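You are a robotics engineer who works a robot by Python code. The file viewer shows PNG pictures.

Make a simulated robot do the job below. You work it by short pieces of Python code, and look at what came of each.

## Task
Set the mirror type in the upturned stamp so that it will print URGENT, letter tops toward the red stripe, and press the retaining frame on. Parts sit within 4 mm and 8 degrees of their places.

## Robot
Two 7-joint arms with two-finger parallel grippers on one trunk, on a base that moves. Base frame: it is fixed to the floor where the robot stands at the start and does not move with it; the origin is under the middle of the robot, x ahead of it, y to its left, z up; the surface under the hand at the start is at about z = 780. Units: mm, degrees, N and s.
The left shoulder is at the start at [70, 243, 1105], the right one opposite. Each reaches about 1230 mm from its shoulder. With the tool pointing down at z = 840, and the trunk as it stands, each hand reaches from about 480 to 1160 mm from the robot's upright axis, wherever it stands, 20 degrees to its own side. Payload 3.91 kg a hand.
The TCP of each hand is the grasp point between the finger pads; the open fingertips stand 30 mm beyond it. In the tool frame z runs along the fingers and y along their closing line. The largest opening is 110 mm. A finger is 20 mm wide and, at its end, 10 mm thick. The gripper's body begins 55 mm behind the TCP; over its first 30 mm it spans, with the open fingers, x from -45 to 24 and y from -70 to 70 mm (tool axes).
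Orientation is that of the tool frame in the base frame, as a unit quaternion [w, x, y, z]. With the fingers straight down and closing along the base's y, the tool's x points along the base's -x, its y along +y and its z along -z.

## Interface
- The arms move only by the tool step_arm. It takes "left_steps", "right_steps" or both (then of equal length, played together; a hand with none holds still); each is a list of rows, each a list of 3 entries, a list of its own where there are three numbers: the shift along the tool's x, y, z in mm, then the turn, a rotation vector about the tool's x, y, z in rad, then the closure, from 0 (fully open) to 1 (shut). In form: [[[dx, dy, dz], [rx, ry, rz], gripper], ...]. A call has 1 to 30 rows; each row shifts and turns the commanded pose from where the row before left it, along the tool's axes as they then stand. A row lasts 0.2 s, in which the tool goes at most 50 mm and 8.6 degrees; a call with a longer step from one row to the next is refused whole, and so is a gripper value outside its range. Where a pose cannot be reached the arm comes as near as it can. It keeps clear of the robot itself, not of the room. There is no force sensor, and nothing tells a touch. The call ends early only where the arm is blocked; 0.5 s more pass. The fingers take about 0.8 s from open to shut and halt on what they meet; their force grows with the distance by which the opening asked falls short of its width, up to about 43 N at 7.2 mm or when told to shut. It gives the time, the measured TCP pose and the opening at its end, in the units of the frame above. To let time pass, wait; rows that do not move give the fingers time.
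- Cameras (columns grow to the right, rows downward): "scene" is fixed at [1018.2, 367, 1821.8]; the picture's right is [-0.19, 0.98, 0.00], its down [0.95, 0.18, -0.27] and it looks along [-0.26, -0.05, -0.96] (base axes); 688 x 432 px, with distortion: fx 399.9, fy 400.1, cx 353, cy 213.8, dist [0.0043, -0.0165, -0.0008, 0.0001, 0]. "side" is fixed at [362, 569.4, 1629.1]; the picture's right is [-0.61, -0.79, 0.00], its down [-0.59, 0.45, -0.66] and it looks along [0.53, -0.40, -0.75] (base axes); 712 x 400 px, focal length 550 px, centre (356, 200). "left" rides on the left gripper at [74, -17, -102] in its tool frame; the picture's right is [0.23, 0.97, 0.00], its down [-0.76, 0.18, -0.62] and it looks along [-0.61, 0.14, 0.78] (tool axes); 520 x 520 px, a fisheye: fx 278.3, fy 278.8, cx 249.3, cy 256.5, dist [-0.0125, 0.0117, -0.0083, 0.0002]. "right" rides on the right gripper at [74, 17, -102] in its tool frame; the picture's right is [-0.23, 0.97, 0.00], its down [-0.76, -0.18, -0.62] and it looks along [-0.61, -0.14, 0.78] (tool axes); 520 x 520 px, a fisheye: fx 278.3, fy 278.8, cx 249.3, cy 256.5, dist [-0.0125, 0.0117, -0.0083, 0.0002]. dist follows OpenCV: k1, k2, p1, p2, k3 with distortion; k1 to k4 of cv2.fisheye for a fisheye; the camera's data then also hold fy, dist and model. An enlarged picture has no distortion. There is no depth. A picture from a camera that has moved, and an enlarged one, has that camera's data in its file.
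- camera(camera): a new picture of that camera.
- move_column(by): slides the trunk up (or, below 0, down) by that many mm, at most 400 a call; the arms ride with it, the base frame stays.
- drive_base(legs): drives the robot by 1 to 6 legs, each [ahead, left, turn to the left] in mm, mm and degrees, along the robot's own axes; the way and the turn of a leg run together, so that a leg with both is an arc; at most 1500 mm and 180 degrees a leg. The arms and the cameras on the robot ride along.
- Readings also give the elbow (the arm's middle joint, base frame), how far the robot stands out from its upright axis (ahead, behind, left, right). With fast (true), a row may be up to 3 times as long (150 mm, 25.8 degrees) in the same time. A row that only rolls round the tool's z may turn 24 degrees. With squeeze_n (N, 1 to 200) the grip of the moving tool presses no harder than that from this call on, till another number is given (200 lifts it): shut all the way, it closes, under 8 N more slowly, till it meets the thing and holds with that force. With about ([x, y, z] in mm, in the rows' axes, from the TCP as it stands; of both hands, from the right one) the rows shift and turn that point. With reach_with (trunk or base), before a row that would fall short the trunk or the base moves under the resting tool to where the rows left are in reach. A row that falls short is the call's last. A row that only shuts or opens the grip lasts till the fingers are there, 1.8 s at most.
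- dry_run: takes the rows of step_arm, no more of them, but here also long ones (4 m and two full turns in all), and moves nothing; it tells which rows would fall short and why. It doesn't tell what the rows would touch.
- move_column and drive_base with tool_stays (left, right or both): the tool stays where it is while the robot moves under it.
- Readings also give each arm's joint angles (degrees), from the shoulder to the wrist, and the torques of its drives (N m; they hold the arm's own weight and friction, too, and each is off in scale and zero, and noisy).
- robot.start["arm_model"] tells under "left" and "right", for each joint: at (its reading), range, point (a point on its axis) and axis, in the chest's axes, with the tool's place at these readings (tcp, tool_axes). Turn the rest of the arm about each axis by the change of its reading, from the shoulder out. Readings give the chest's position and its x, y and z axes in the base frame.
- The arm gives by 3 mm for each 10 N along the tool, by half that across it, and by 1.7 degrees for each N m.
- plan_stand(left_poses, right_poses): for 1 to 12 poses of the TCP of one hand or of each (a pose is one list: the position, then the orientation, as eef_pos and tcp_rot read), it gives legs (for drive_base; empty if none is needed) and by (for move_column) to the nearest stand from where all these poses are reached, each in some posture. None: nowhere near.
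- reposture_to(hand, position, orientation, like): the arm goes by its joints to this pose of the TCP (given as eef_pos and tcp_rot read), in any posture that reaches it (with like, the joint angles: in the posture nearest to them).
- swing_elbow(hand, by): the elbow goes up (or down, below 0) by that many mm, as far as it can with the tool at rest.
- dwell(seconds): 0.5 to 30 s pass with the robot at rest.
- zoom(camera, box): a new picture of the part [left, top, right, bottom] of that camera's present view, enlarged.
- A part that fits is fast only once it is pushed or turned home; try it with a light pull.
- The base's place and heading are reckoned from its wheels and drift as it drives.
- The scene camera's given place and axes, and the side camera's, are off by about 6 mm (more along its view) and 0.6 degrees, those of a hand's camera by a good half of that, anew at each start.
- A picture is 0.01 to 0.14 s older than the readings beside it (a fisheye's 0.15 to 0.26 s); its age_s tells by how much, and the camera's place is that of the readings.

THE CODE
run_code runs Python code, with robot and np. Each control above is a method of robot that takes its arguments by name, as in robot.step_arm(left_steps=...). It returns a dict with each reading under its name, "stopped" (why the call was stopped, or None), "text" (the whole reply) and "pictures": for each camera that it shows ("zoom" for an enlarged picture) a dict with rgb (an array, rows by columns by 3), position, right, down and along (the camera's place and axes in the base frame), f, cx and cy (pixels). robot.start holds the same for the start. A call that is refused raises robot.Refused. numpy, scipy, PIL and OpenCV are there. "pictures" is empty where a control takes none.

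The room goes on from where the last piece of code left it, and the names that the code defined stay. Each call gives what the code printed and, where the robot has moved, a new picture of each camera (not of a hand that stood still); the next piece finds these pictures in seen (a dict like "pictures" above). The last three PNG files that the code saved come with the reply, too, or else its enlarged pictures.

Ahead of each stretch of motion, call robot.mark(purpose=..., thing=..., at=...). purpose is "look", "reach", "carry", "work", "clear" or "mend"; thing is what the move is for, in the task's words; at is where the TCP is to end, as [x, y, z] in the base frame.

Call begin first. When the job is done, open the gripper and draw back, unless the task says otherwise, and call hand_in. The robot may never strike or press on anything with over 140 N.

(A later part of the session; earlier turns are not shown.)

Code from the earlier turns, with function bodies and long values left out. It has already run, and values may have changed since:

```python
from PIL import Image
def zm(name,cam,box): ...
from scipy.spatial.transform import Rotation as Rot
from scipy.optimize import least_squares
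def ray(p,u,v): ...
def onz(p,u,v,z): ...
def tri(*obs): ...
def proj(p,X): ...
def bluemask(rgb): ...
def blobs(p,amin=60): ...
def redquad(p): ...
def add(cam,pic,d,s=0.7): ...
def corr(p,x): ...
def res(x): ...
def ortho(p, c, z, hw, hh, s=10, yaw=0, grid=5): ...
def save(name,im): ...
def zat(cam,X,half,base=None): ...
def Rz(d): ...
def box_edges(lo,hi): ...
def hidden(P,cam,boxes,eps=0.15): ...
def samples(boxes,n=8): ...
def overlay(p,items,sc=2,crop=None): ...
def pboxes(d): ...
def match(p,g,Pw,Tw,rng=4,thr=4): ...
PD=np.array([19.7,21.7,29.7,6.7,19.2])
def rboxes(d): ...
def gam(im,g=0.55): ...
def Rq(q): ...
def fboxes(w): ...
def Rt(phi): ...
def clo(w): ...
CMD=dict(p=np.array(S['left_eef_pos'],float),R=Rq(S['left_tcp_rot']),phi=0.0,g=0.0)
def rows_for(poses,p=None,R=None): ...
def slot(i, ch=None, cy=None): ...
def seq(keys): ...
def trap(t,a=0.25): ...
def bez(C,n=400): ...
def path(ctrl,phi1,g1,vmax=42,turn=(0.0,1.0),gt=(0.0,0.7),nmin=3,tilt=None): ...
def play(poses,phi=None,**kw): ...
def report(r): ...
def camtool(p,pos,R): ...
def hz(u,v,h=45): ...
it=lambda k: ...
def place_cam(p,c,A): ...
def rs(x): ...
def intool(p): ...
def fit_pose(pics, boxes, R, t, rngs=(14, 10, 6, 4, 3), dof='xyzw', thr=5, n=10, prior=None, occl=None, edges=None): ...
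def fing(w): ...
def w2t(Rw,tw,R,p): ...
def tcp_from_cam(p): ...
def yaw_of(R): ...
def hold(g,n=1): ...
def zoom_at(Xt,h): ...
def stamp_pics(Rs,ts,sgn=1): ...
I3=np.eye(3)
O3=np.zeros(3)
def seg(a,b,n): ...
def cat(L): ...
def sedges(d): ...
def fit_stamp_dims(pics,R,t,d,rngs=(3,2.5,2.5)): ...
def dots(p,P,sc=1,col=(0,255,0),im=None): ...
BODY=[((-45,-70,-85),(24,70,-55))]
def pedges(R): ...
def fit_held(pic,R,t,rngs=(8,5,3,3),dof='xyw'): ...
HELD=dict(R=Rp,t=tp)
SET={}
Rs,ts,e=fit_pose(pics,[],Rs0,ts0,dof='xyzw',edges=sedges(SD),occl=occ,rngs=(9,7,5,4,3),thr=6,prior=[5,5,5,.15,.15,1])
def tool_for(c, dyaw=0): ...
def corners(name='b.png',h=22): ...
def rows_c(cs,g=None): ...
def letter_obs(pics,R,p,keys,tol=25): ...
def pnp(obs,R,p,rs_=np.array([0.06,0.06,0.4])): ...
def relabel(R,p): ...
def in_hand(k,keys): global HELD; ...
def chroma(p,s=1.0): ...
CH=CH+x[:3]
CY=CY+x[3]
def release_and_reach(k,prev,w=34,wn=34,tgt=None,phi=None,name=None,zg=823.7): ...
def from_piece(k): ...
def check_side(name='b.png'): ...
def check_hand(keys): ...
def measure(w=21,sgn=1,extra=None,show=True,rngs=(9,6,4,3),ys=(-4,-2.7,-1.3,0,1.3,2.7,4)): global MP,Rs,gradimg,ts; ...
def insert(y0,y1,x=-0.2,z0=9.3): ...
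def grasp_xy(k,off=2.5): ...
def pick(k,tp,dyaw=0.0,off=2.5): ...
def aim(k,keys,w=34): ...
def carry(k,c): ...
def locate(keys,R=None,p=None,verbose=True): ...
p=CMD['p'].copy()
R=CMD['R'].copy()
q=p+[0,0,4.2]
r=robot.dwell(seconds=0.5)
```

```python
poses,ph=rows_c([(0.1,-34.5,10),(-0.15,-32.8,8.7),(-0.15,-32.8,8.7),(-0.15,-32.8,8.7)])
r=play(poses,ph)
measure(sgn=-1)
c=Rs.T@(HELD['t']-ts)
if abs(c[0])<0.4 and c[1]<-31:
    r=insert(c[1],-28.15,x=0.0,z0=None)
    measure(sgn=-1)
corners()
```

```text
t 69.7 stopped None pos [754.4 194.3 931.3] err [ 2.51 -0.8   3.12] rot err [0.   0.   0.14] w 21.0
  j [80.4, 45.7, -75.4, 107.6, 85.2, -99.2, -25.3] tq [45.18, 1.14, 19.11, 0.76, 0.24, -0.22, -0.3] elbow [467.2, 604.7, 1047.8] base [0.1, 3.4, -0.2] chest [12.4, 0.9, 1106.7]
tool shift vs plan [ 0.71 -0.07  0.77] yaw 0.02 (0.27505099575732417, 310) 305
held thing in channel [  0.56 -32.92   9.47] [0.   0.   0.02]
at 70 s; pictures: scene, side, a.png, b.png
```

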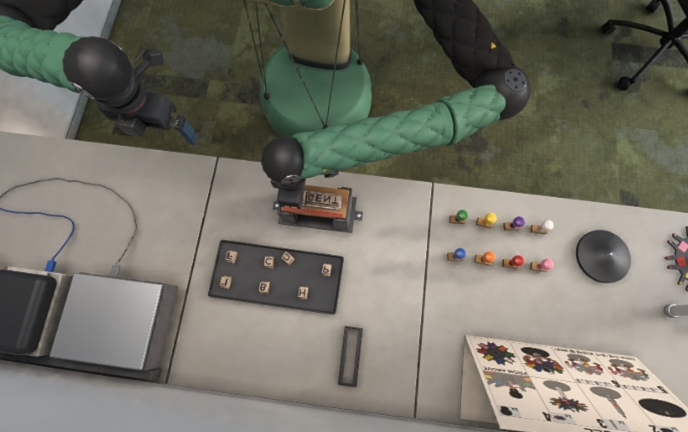

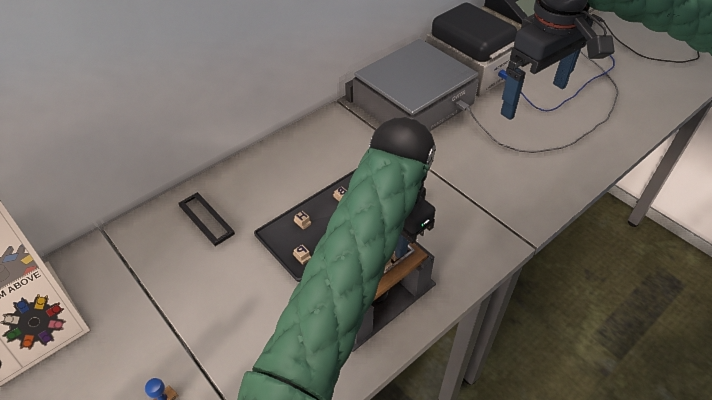

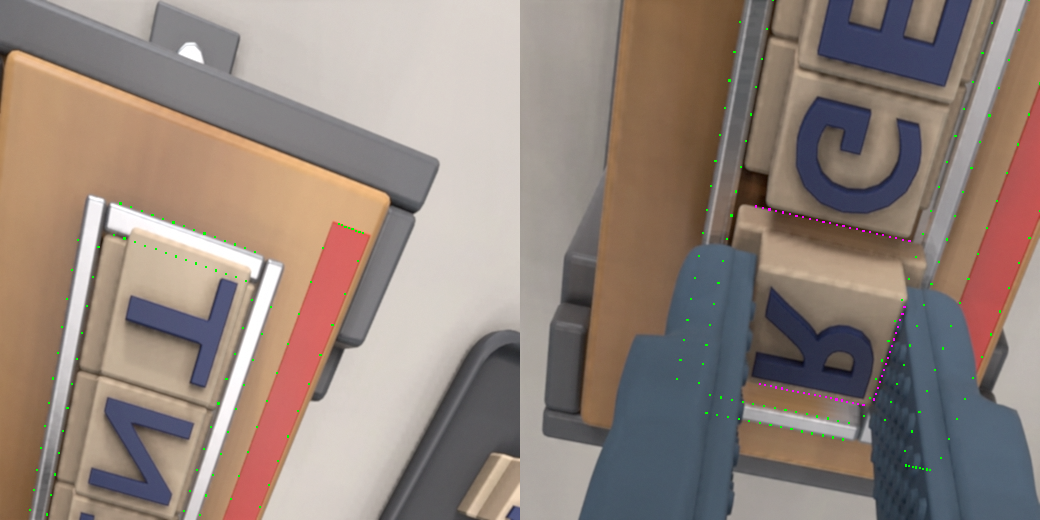

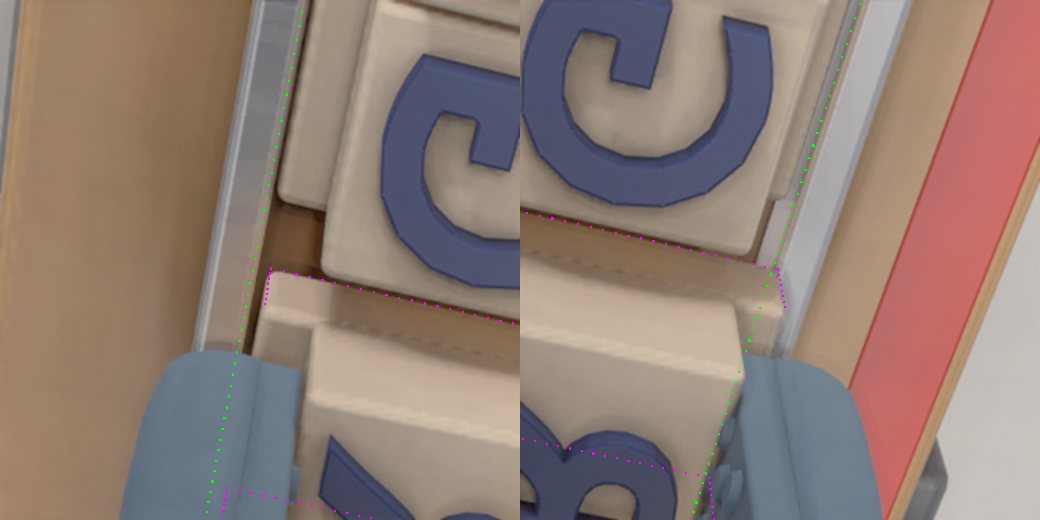

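```python
r=insert(-32.9,-28.15,x=-0.15,z0=8.8)
measure(sgn=-1);corners()
```

```text
t 71.2 stopped None pos [753.  199.4 921.3] err [ 1.27 -0.35  1.32] rot err [ 0.08 -0.08  0.14] w 21.0
  j [79.7, 46.3, -75.6, 107.9, 84.7, -98.5, -25.6] tq [42.93, 3.63, 19.09, -0.08, 0.27, -0.64, -0.23] elbow [463.1, 607.3, 1047.1] base [0.1, 3.4, -0.2] chest [12.3, 0.7, 1106.7]
tool shift vs plan [-0.01 -0.49  0.56] yaw 0.16 (0.28445071148442846, 278) 274
held thing in channel [ -0.05 -28.64   1.06] [0.   0.   0.16]
at 71 s; pictures: scene, left, side, a.png, b.png
```

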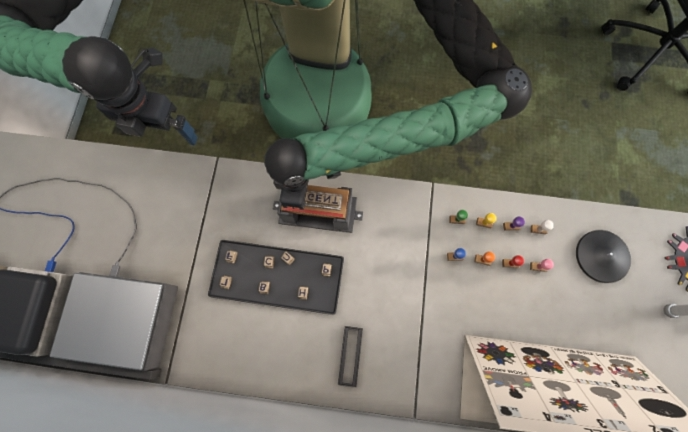

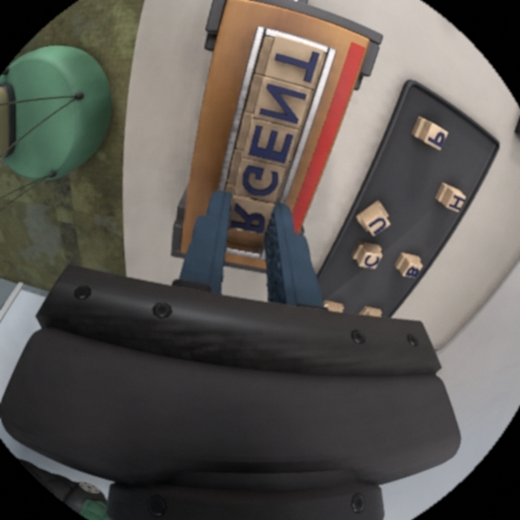

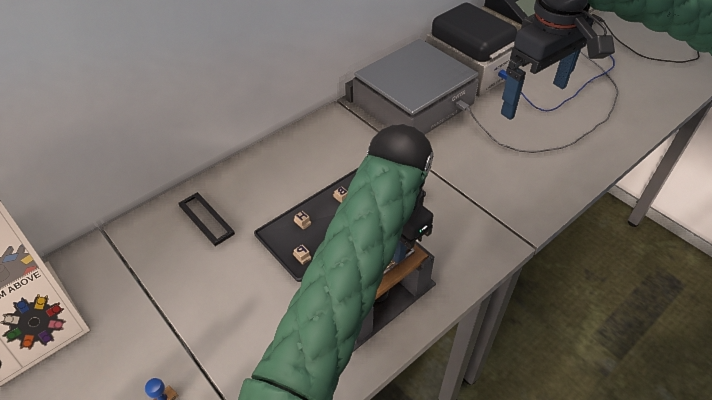

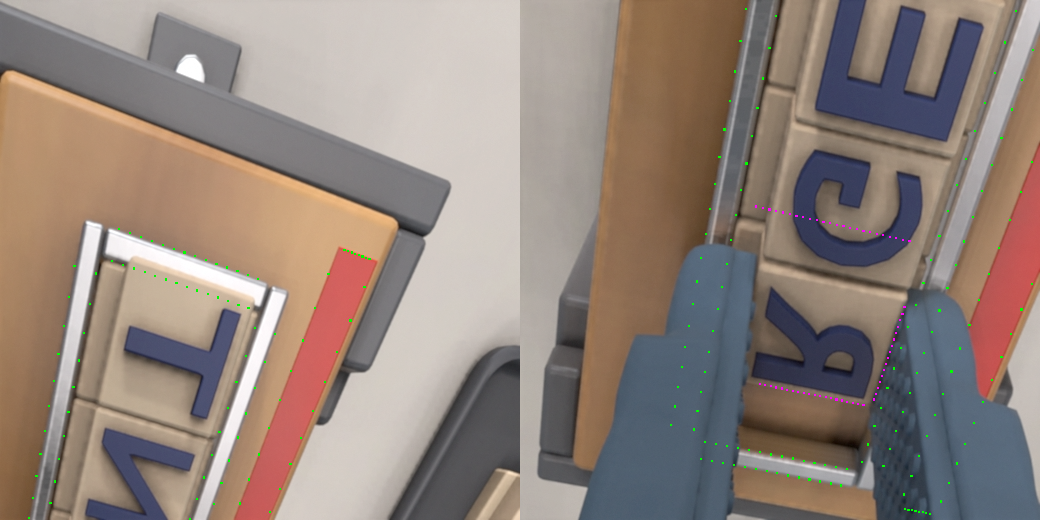

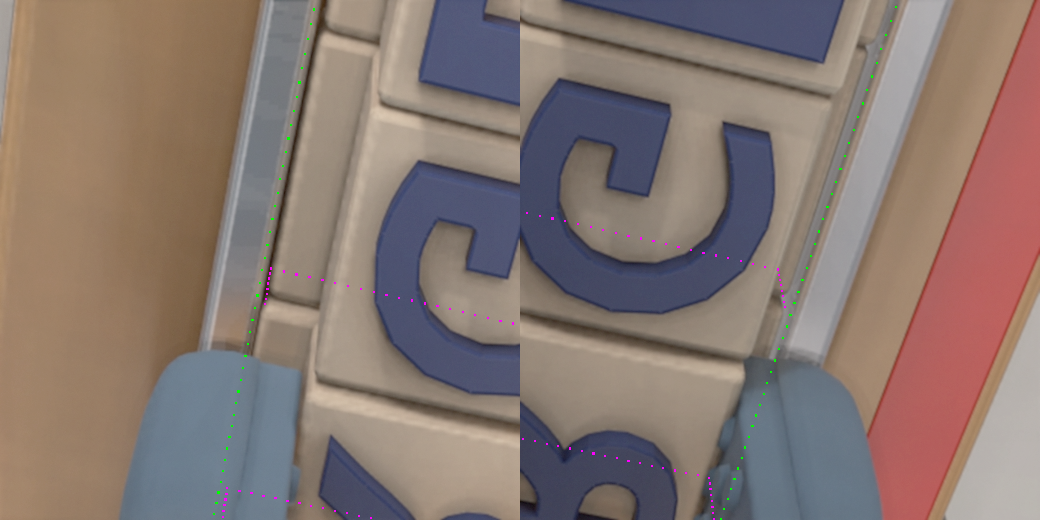

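```python
poses,ph=rows_c([(0,-28.64,0.2)]);r=play(poses,ph)
SET['R']=-28.6
r=release_and_reach('U','R')
r=robot.dwell(seconds=0.5);report(r)
Rp,tp,dy=aim('U','UCPHBF')
```

```text
t 71.7 stopped None pos [753.1 199.2 920.2] err [ 1.34 -0.06  0.52] rot err [ 0.08 -0.08  0.14] w 21.0
  j [79.7, 46.3, -75.6, 107.9, 84.6, -98.5, -25.7] tq [42.27, 4.25, 17.96, -0.4, 0.01, -0.58, -0.3] elbow [463.1, 607.3, 1047.1] base [0.1, 3.4, -0.2] chest [12.1, 0.6, 1106.7]
t 72.7 stopped None pos [752.3 198.6 919.9] err [ 0.54 -0.66  0.22] rot err [0.   0.   0.14] w 33.5
  j [79.6, 46.4, -75.6, 108.0, 84.7, -98.5, -25.6] tq [43.9, 3.08, 19.74, 0.36, 0.2, -0.18, -0.35] elbow [464.3, 610.8, 1042.8] base [0.1, 3.4, -0.2] chest [12.3, 0.9, 1106.7]
t 76.3 stopped None pos [890.1 182.9 860.2] err [ 1.16  0.41 -1.8 ] rot err [ 0.36  0.03 -0.04] w 33.5
  j [77.5, 35.7, -76.2, 85.9, 78.7, -95.4, 20.2] tq [52.14, 2.49, 18.87, 2.49, 0.25, -0.23, -0.39] elbow [520.6, 529.2, 1021.9] base [0.1, 3.4, -0.2] chest [13.2, -0.2, 1112.3]
t 76.8 stopped None pos [890.2 183.2 860.2] err [ 1.26  0.71 -1.8 ] rot err [ 0.36  0.03 -0.04] w 33.5
  j [77.5, 35.7, -76.2, 85.9, 78.7, -95.4, 20.1] tq [51.67, 2.08, 18.74, 1.49, 0.23, -0.13, -0.33] elbow [520.6, 529.2, 1021.9] base [0.1, 3.4, -0.2] chest [13.2, -0.2, 1112.3]
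letters ['U', 'P', 'H', 'F'] shift [ 0.31  1.52 -0.99 -0.   -0.    0.38] res [-0.01 -2.38  0.57  0.16 -1.58  0.34  0.59  3.92]
by letters [-2.93 -1.51 76.81] by edges [-4.12 -0.9  76.81] dyaw -0.24 (0.5110982792195585, 159)
at 77 s; pictures: scene, left, side, a.png
```

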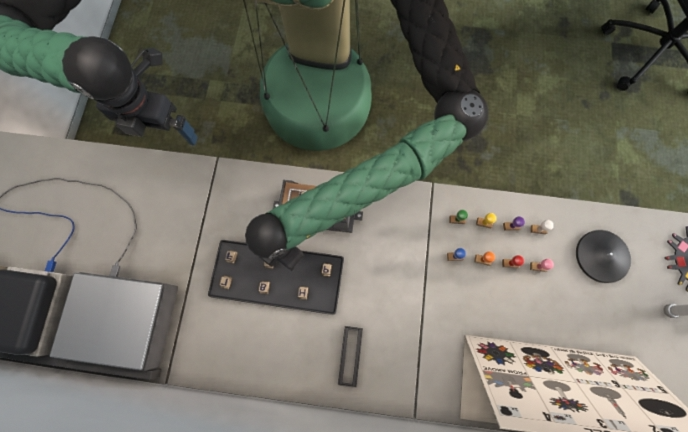

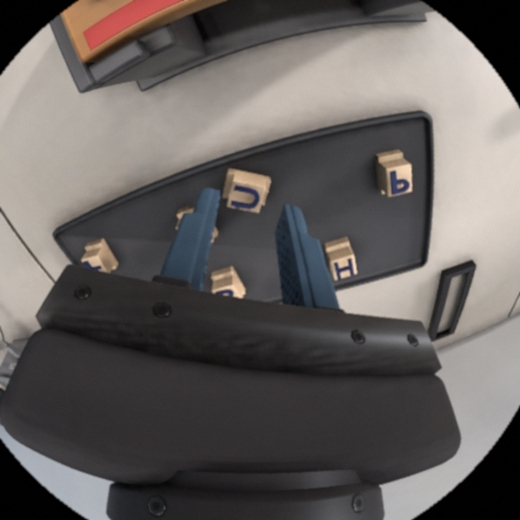

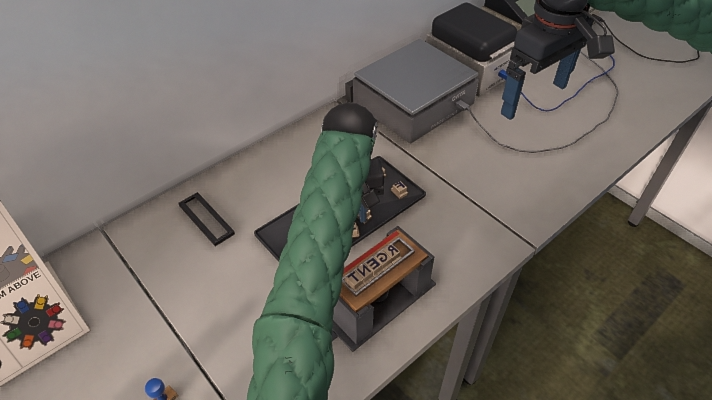

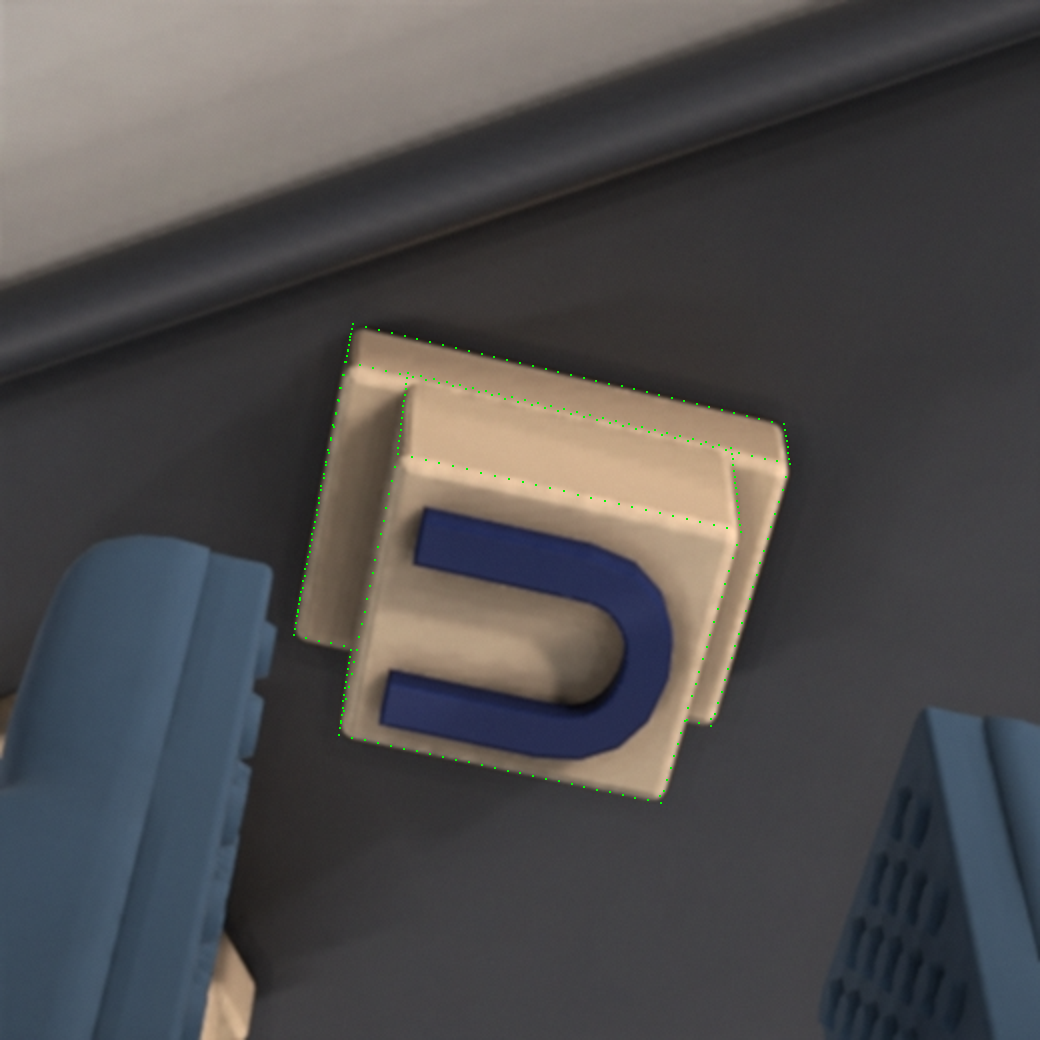

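```python
Rp,tp,dy=aim('U','UPH');print(CMD['p'])
GZ=40.0
if abs(tp[2]-76.6)<1.8:
    r=pick('U',tp,dy)
    r=robot.dwell(seconds=0.5);report(r)
    in_hand('U','PH')
```

```text
letters ['U', 'P', 'H'] shift [-0.73  0.15  0.22  0.   -0.   -0.42] res [ 0.25 -0.16  0.09 -0.13 -0.45  0.35]
by letters [-3.66 -1.27 77.03] by edges [-4.26 -0.85 77.03] dyaw -0.24 (0.5407600856997163, 159)
[888.52 184.16 861.23]
t 78.5 stopped None pos [891.6 182.4 824.7] err [ 1.93 -0.19  0.5 ] rot err [ 0.36 -0.45  0.24] w 20.7
  j [75.3, 35.5, -76.7, 85.2, 76.7, -93.1, 19.7] tq [51.07, 2.1, 18.16, 1.92, 0.21, -0.28, -0.31] elbow [517.4, 527.0, 1005.5] base [0.1, 3.4, -0.2] chest [12.9, -0.2, 1112.4]
t 79.0 stopped None pos [891.6 182.4 824.7] err [ 1.93 -0.19  0.5 ] rot err [ 0.39 -0.33  0.24] w 20.7
  j [75.3, 35.5, -76.7, 85.2, 76.7, -93.1, 19.7] tq [50.82, 1.9, 18.3, 2.16, 0.23, -0.22, -0.37] elbow [517.4, 527.0, 1005.5] base [0.1, 3.4, -0.2] chest [12.9, -0.2, 1112.3]
letters ['P'] shift [-0.03  1.7   1.11  0.   -0.   -0.  ] res [-0.  0.]
by letters [-2.74 -1.91 41.11] by edges [-3.06  0.21 41.11] yaw in hand -0.36 (0.25032313887807894, 62)
at 79 s; pictures: scene, left, side, a.png
```

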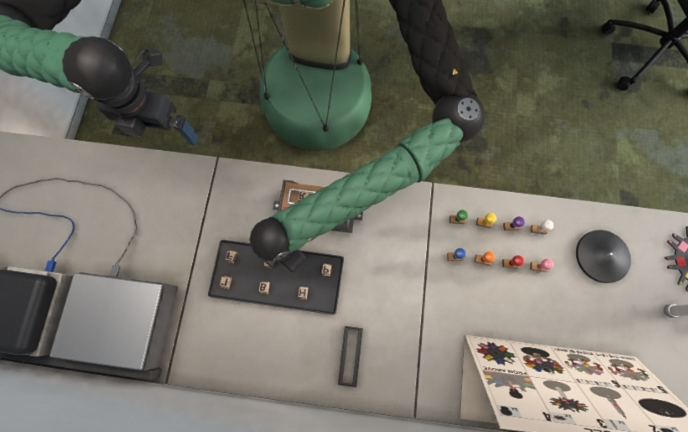

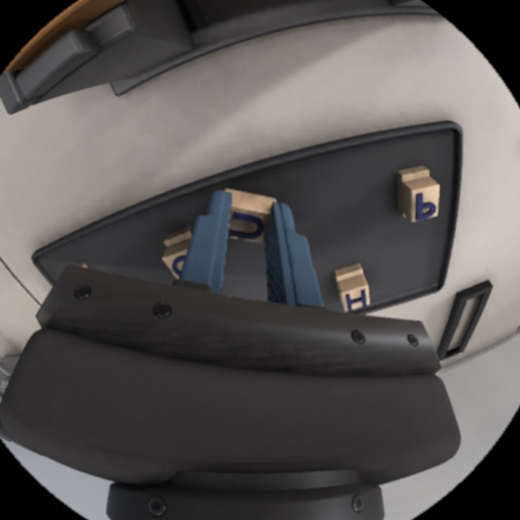

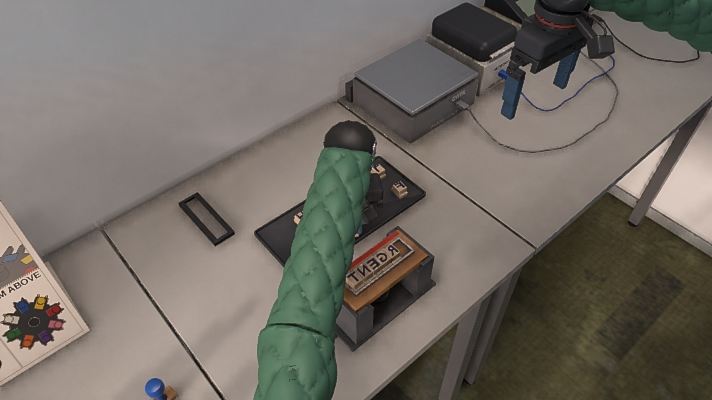

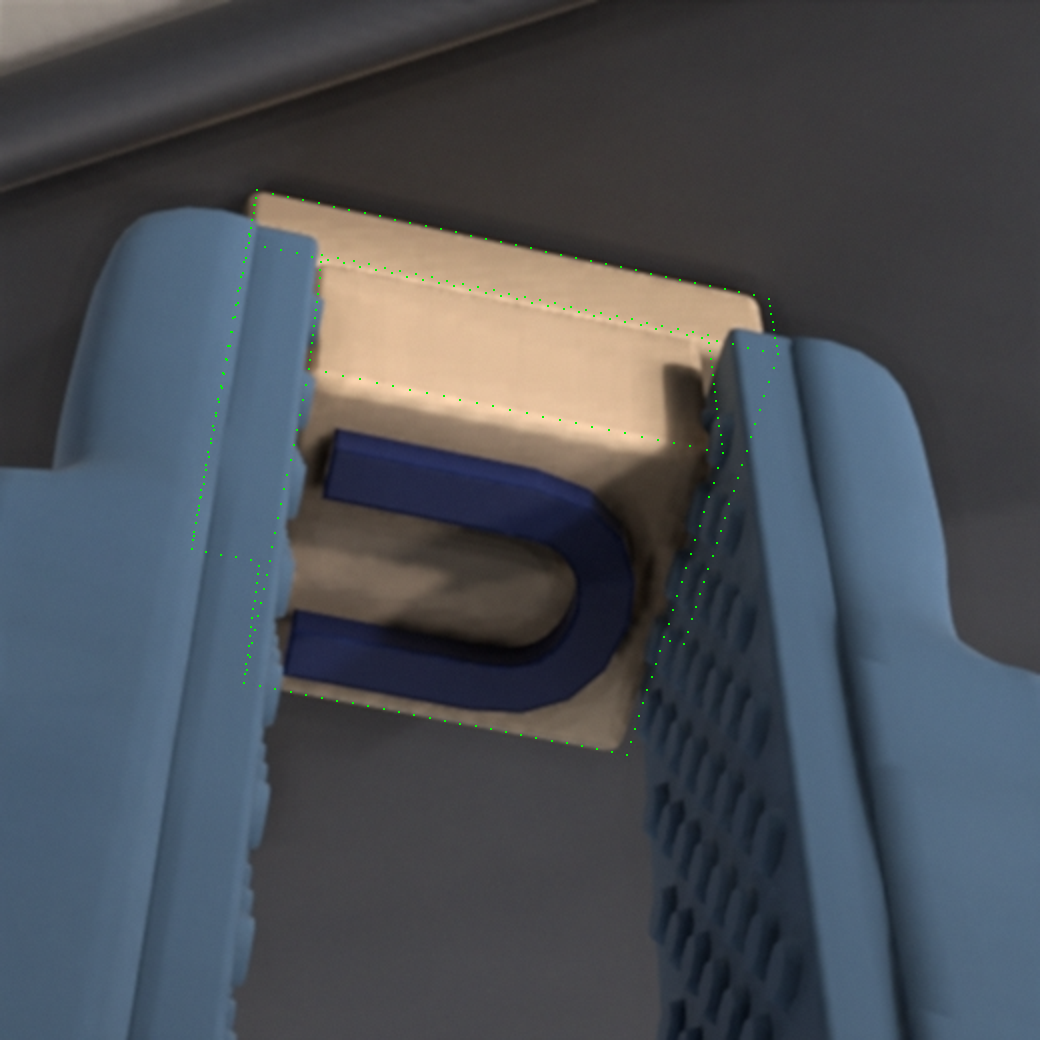

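```python
HELD['t']=np.array([-2.9,-0.2,40.8]);from_piece('U');print(CMD['p'])
r=carry('U',np.array([-0.8,-54.0,13.5]))
r=robot.dwell(seconds=0.5)
measure(sgn=1);corners()
```

```text
[888.69 182.87 825.  ]
24
[[ 26.1  -54.24  66.4 ]
 [ 12.19 -54.1   58.26]
 [  3.92 -54.02  46.13]
 [  0.53 -54.    34.66]
 [ -0.54 -54.    25.43]
 [ -0.77 -54.    18.81]
 [ -0.8  -54.    14.83]
 [ -0.8  -54.    13.5 ]]
t 84.1 stopped None pos [754.8 172.8 933.1] err [ 2.44 -1.06 -0.18] rot err [ 0.08 -0.08 -0.1 ] w 20.7
  j [78.9, 43.4, -73.1, 107.3, 84.2, -100.9, 155.3] tq [45.05, 2.13, 19.72, 0.65, 0.28, -0.18, -0.34] elbow [481.2, 588.6, 1038.7] base [0.1, 3.4, -0.2] chest [12.1, 1.4, 1108.8]
tool shift vs plan [-0.05  2.69 -5.14] yaw -0.52 (0.5109606334502408, 48) 44
held thing in channel [ -0.65 -51.31   8.36] [ 0.    0.   -0.52]
at 85 s; pictures: scene, left, side, a.png, b.png
```

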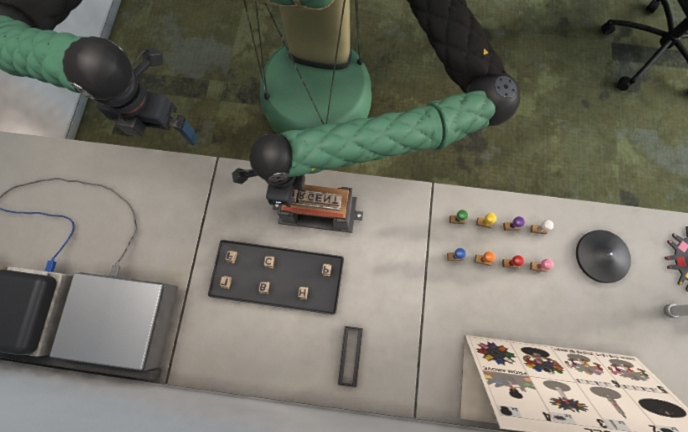

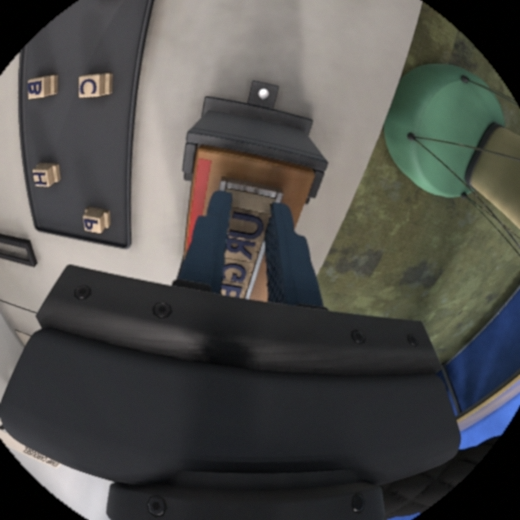

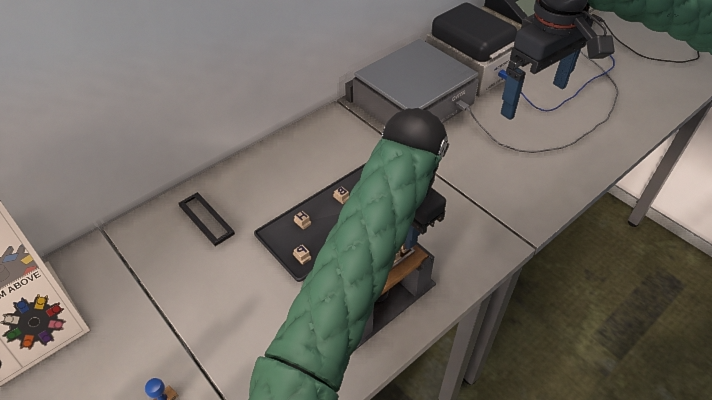

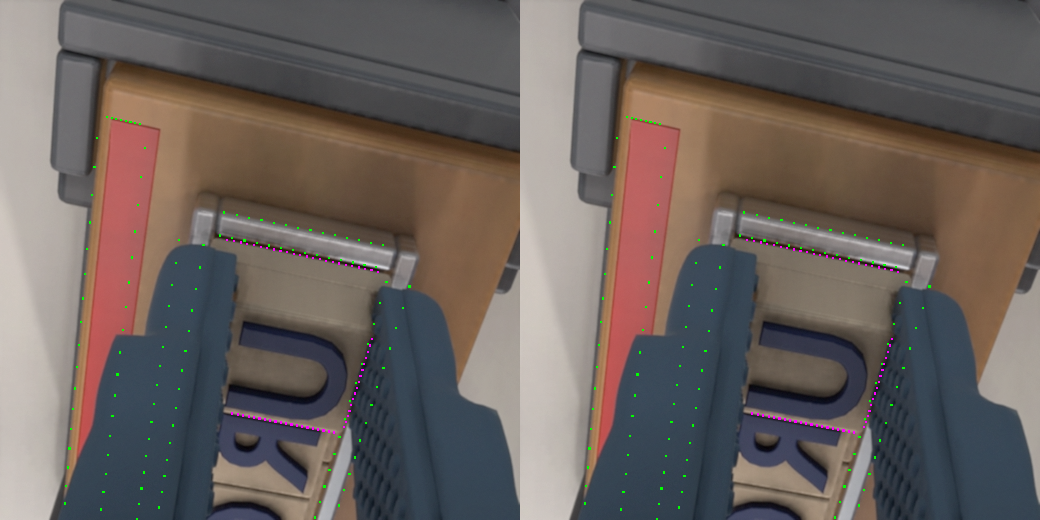

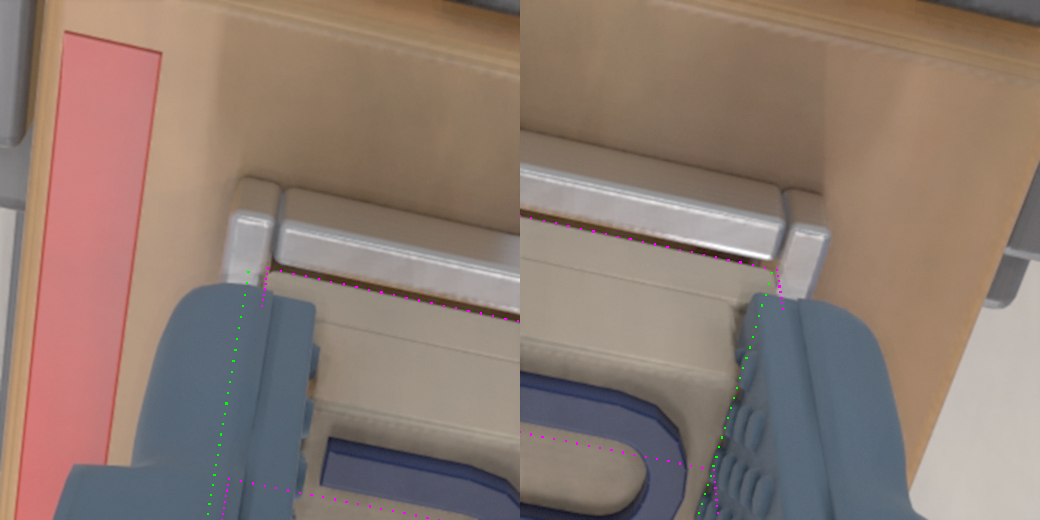

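```python
relabel(Rt(tool_for([0,0,0])[1]),tool_for([-0.8,-54,13.5])[0])
Rw,pw=locate('CBHP');print('piece by letters',Rz(CY).T@(pw+Rw@HELD['t']-CH))
UA=hz(215,178,34);UB=hz(285,185,34);UC=hz(250,272,34)
up=lambda p,g=0.7:gam(np.array(Image.fromarray(p['rgb']).resize((1040,1040),Image.BICUBIC)),g)
save('a.png',up(UA));save('b.png',up(UB));save('c.png',up(UC))
```

```text
letters ['C', 'B', 'H', 'P'] shift [ 0.51  0.77  1.12  0.01  0.   -0.18] res [ 0.34 -0.61  0.53  0.28 -0.01  0.4  -0.59  0.06]
piece by letters [ -0.23 -53.26  14.62]
at 85 s; pictures: a.png, b.png, c.png
```

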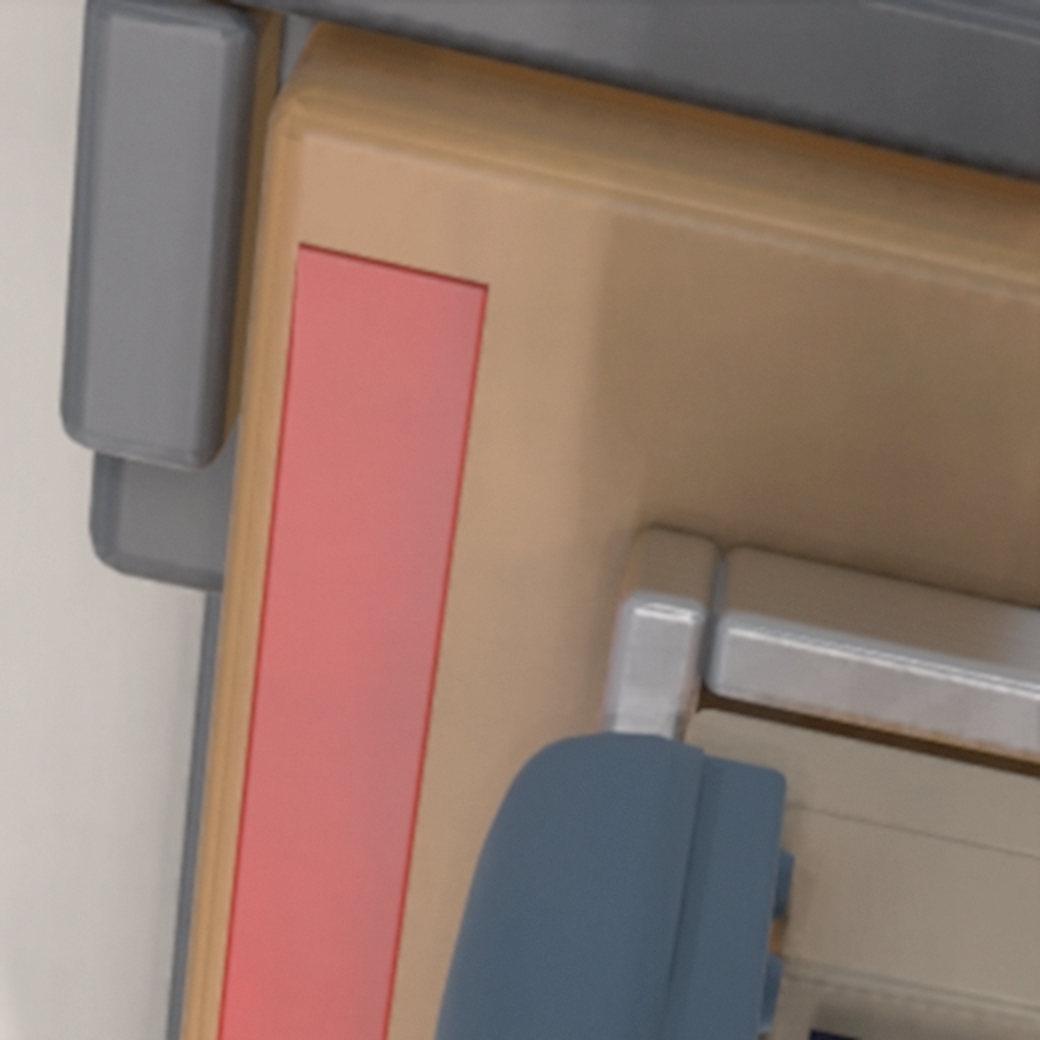

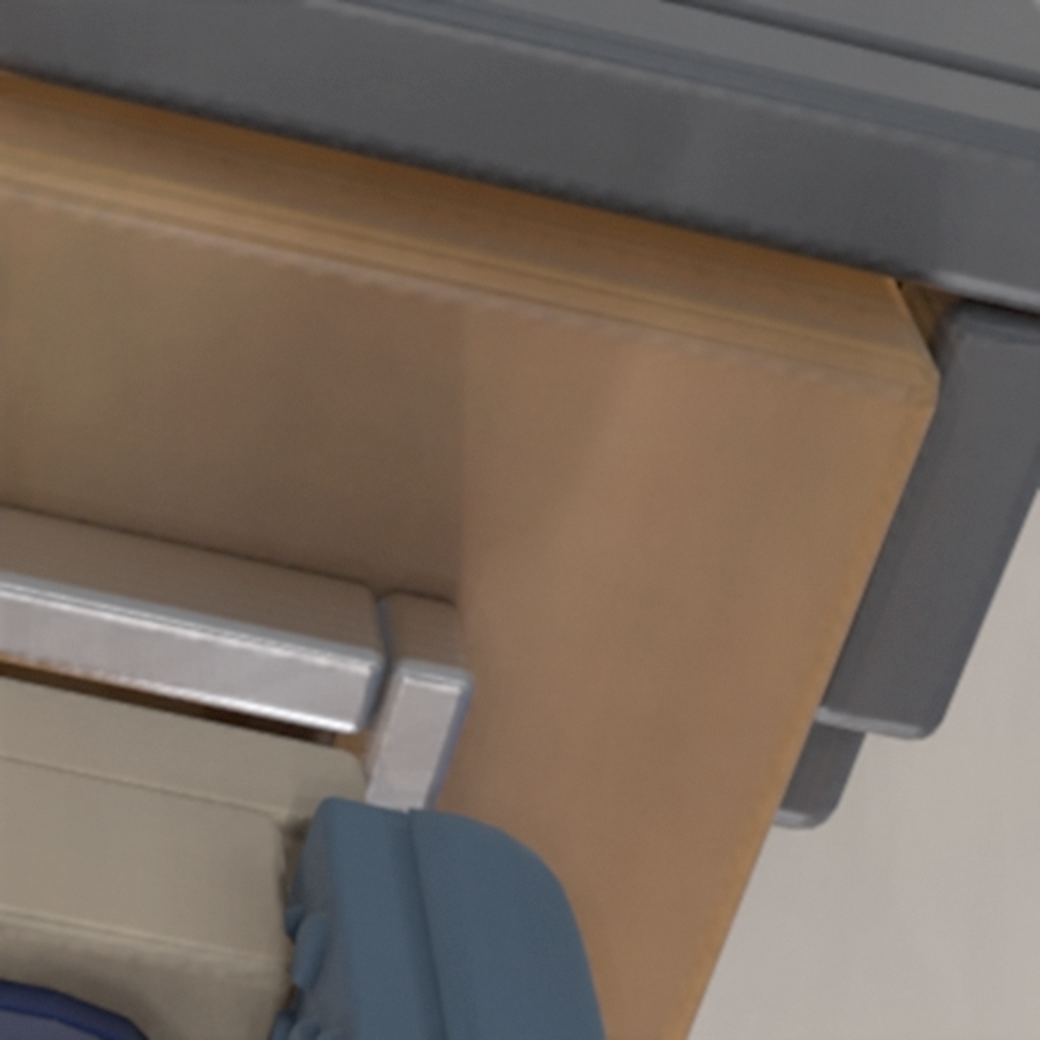

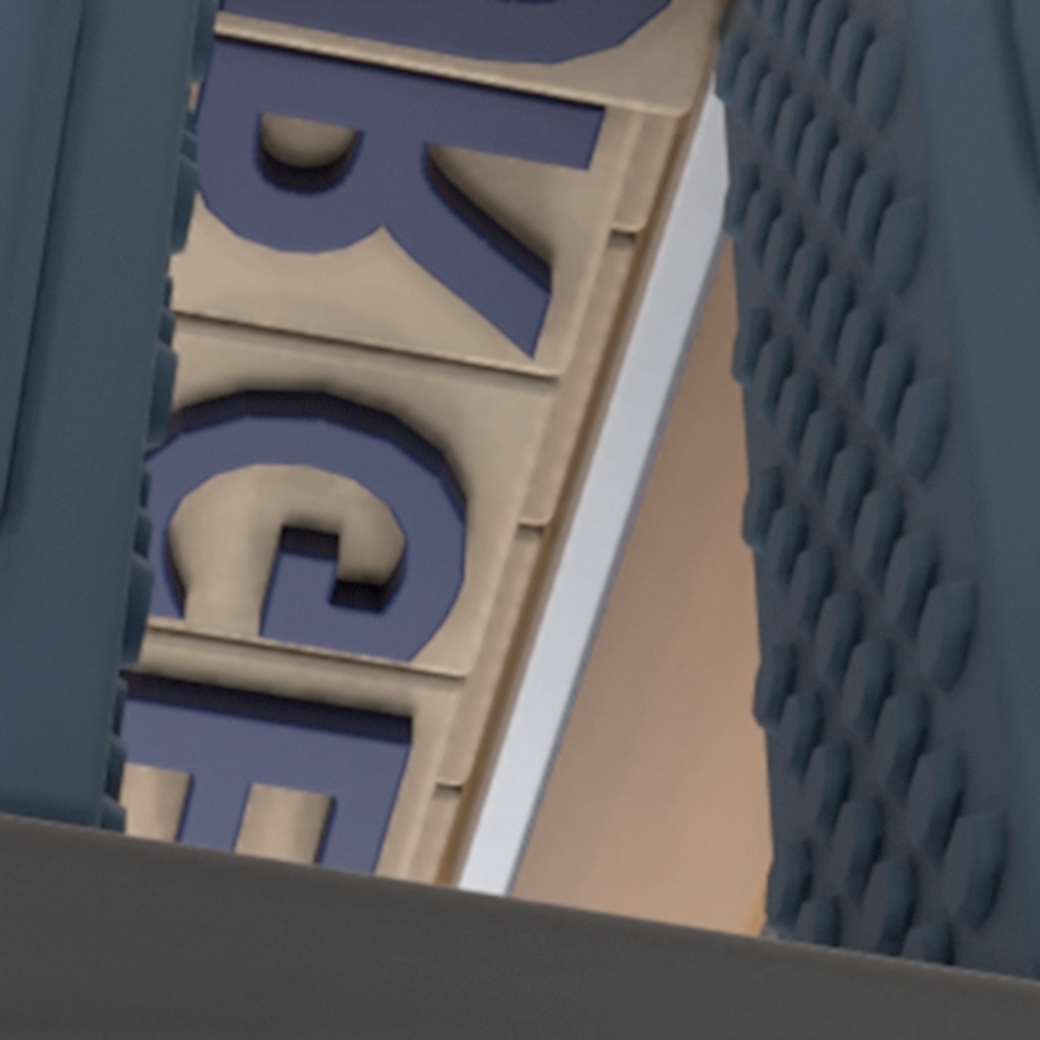

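```python
def solve_pts(pts,lines,R0,t0,zs=0.8):
    def f(x):
        R=R0@Rz(x[3]);t=t0+R0@x[:3];r=[]
        for p,X,uv in pts: r+=list((proj(intool(p),t+R@np.array(X,float))[0]-(np.array(uv)+0.5)/2+0.5)/1.5)
        for p,X,D,uv in lines:
            a,b=proj(intool(p),np.array([t+R@np.array(X,float),t+R@(np.array(X,float)+D)]));d=(b-a)/np.linalg.norm(b-a);q=(np.array(uv)+0.5)/2-0.5-a
            r.append((d[0]*q[1]-d[1]*q[0])/1.5)
        return np.r_[r,x[2]/zs]
    so=least_squares(f,np.zeros(4),loss='soft_l1');return R0@Rz(so.x[3]),t0+R0@so.x[:3],so.fun
Rs0,ts0=w2t(Rz(CY),CH,Rw,pw)
ex=np.array([1.,0,0]);ey=np.array([0,1.,0])
Rs,ts,fun=solve_pts([(UA,(27.05,-73.5,0.1),(488,285)),(UA,(17.35,-64.75,6.8),(662,598)),(UB,(-17.35,-64.75,6.8),(435,668))],
  [(UA,(27.05,-40,0.1),ey,(388,1039)),(UA,(31,-73.5,0.1),ex,(300,244)),(UA,(10,-61.55,6.8),ex,(730,698)),(UA,(0,-61.55,6.8),ex,(1039,762)),(UB,(0,-61.55,6.8),ex,(0,662)),(UB,(-12,-61.55,6.8),ex,(345,732)),
   (UC,(-17.35,-20,7),ey,(700,190)),(UC,(-17.35,25,7),ey,(487,885))],Rs0,ts0)
print(fun);print('U in channel',Rs.T@(HELD['t']-ts),np.degrees(Rot.from_matrix(Rs.T@HELD['R']).as_rotvec()))
def end_edges():
    return cat([seg((27.05,-71,0.1),(27.05,-30,0.1),24),seg((28,-73.5,0.1),(34,-73.5,0.1),14),seg((-19.2,-25,6.8),(-19.2,25,6.8),20),seg((-15.6,-25,6.8),(-15.6,25,6.8),20),
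                seg((-13,-61.5,6.8),(13,-61.5,6.8),20)])
ims=[dots(intool(p),end_edges()[0]@Rs.T+ts) for p in (UA,UB,UC)];save('a.png',gam(np.hstack(ims),0.8))
```

```text
[-0.68  2.96  2.11  1.84 -0.05  1.78 -2.    2.51 -2.88 -2.19 -3.35 -2.1   1.12 -3.04  1.38]
U in channel [  0.7  -53.79  13.52] [0.01 0.   0.1 ]
at 85 s; pictures: a.png
```

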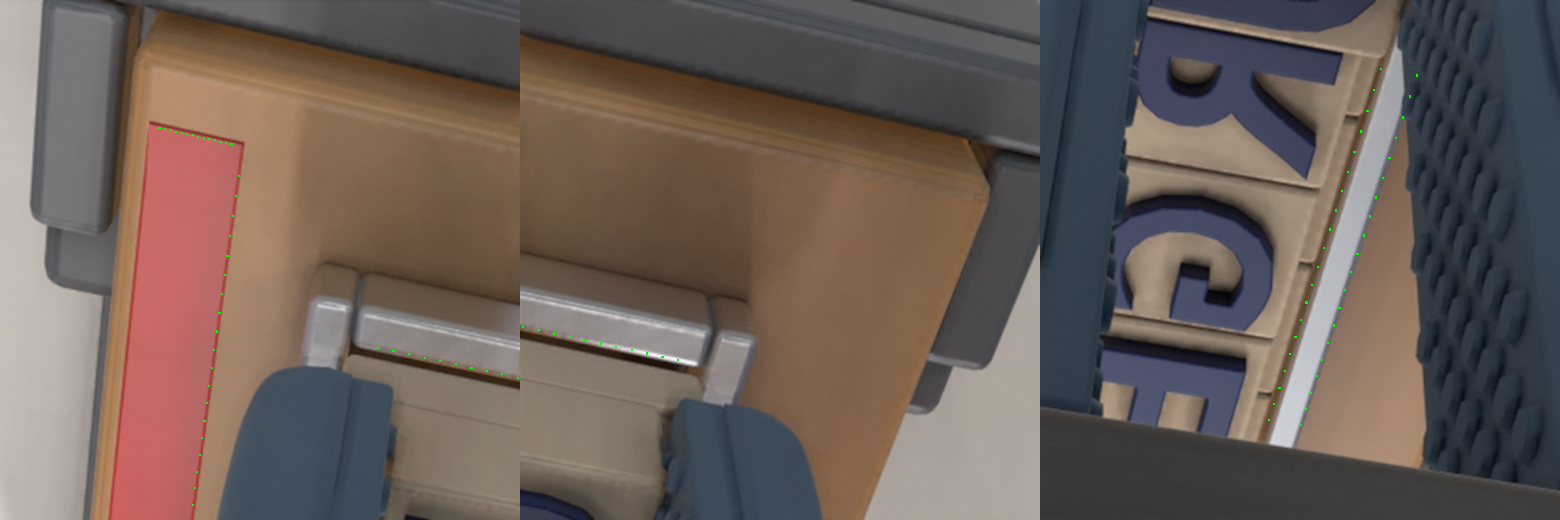

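```python
Rw=Rz(CY)@Rs.T;relabel(Rw,CH-Rw@ts)
poses,ph=rows_c([(0.2,-52.3,11.5),(-0.2,-50.6,9.2),(-0.3,-50.1,8.4),(-0.3,-50.1,8.4),(-0.3,-50.1,8.4)])
r=play(poses,ph)
def measure_end(z=None):
    global Rs,ts,UA,UB,UC
    Rw,pw=locate('CBHP');c=Rz(CY).T@(pw+Rw@HELD['t']-CH);print('piece by letters',c,'-> with stamp offset',c+np.array([0.93,-0.53,-1.1]))
    UA=hz(215,178,34);UB=hz(285,185,34);UC=hz(250,272,34)
    pw=pw+Rz(CY)@np.array([0.93,-0.53,-1.1]);Rs0,ts0=w2t(Rz(CY),CH,Rw,pw)
    pics=[intool(p) for p in (UA,UB,UC)]
    Rs,ts,e=fit_pose(pics,[],Rs0,ts0,dof='xyw',edges=end_edges(),occl=[(fing(21),I3,O3),(BODY,I3,O3),(pboxes(PD),HELD['R'],HELD['t'])],rngs=(8,6,4),thr=4,prior=[1,1,1,1,1,.3])
    print('U in channel',Rs.T@(HELD['t']-ts),np.degrees(Rot.from_matrix(Rs.T@HELD['R']).as_rotvec()),e)
    ims=[dots(p,end_edges()[0]@Rs.T+ts) for p in pics];save('a.png',gam(np.hstack(ims),0.8))
measure_end();corners(h=16)
```

```text
t 85.7 stopped None pos [753.9 175.8 928.8] err [ 1.3  -1.99  0.62] rot err [ 0.08 -0.08 -0.18] w 20.7
  j [78.5, 43.8, -73.2, 107.5, 83.9, -100.6, 155.1] tq [45.72, 2.64, 19.55, -0.06, 0.26, -0.17, -0.33] elbow [480.6, 589.4, 1038.6] base [0.1, 3.4, -0.2] chest [12.0, 1.3, 1108.8]
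letters ['C', 'B', 'H', 'P'] shift [-1.18  0.3   1.3   0.01  0.   -0.21] res [ 0.36 -0.55  0.47  0.22 -0.03  0.35 -0.56  0.07]
piece by letters [ -1.45 -49.72   9.7 ] -> with stamp offset [ -0.52 -50.25   8.6 ]
U in channel [ -0.36 -50.52   8.6 ] [0.01 0.   0.67] (0.9619205381988067, 86)
at 86 s; pictures: scene, left, side, a.png, b.png
```

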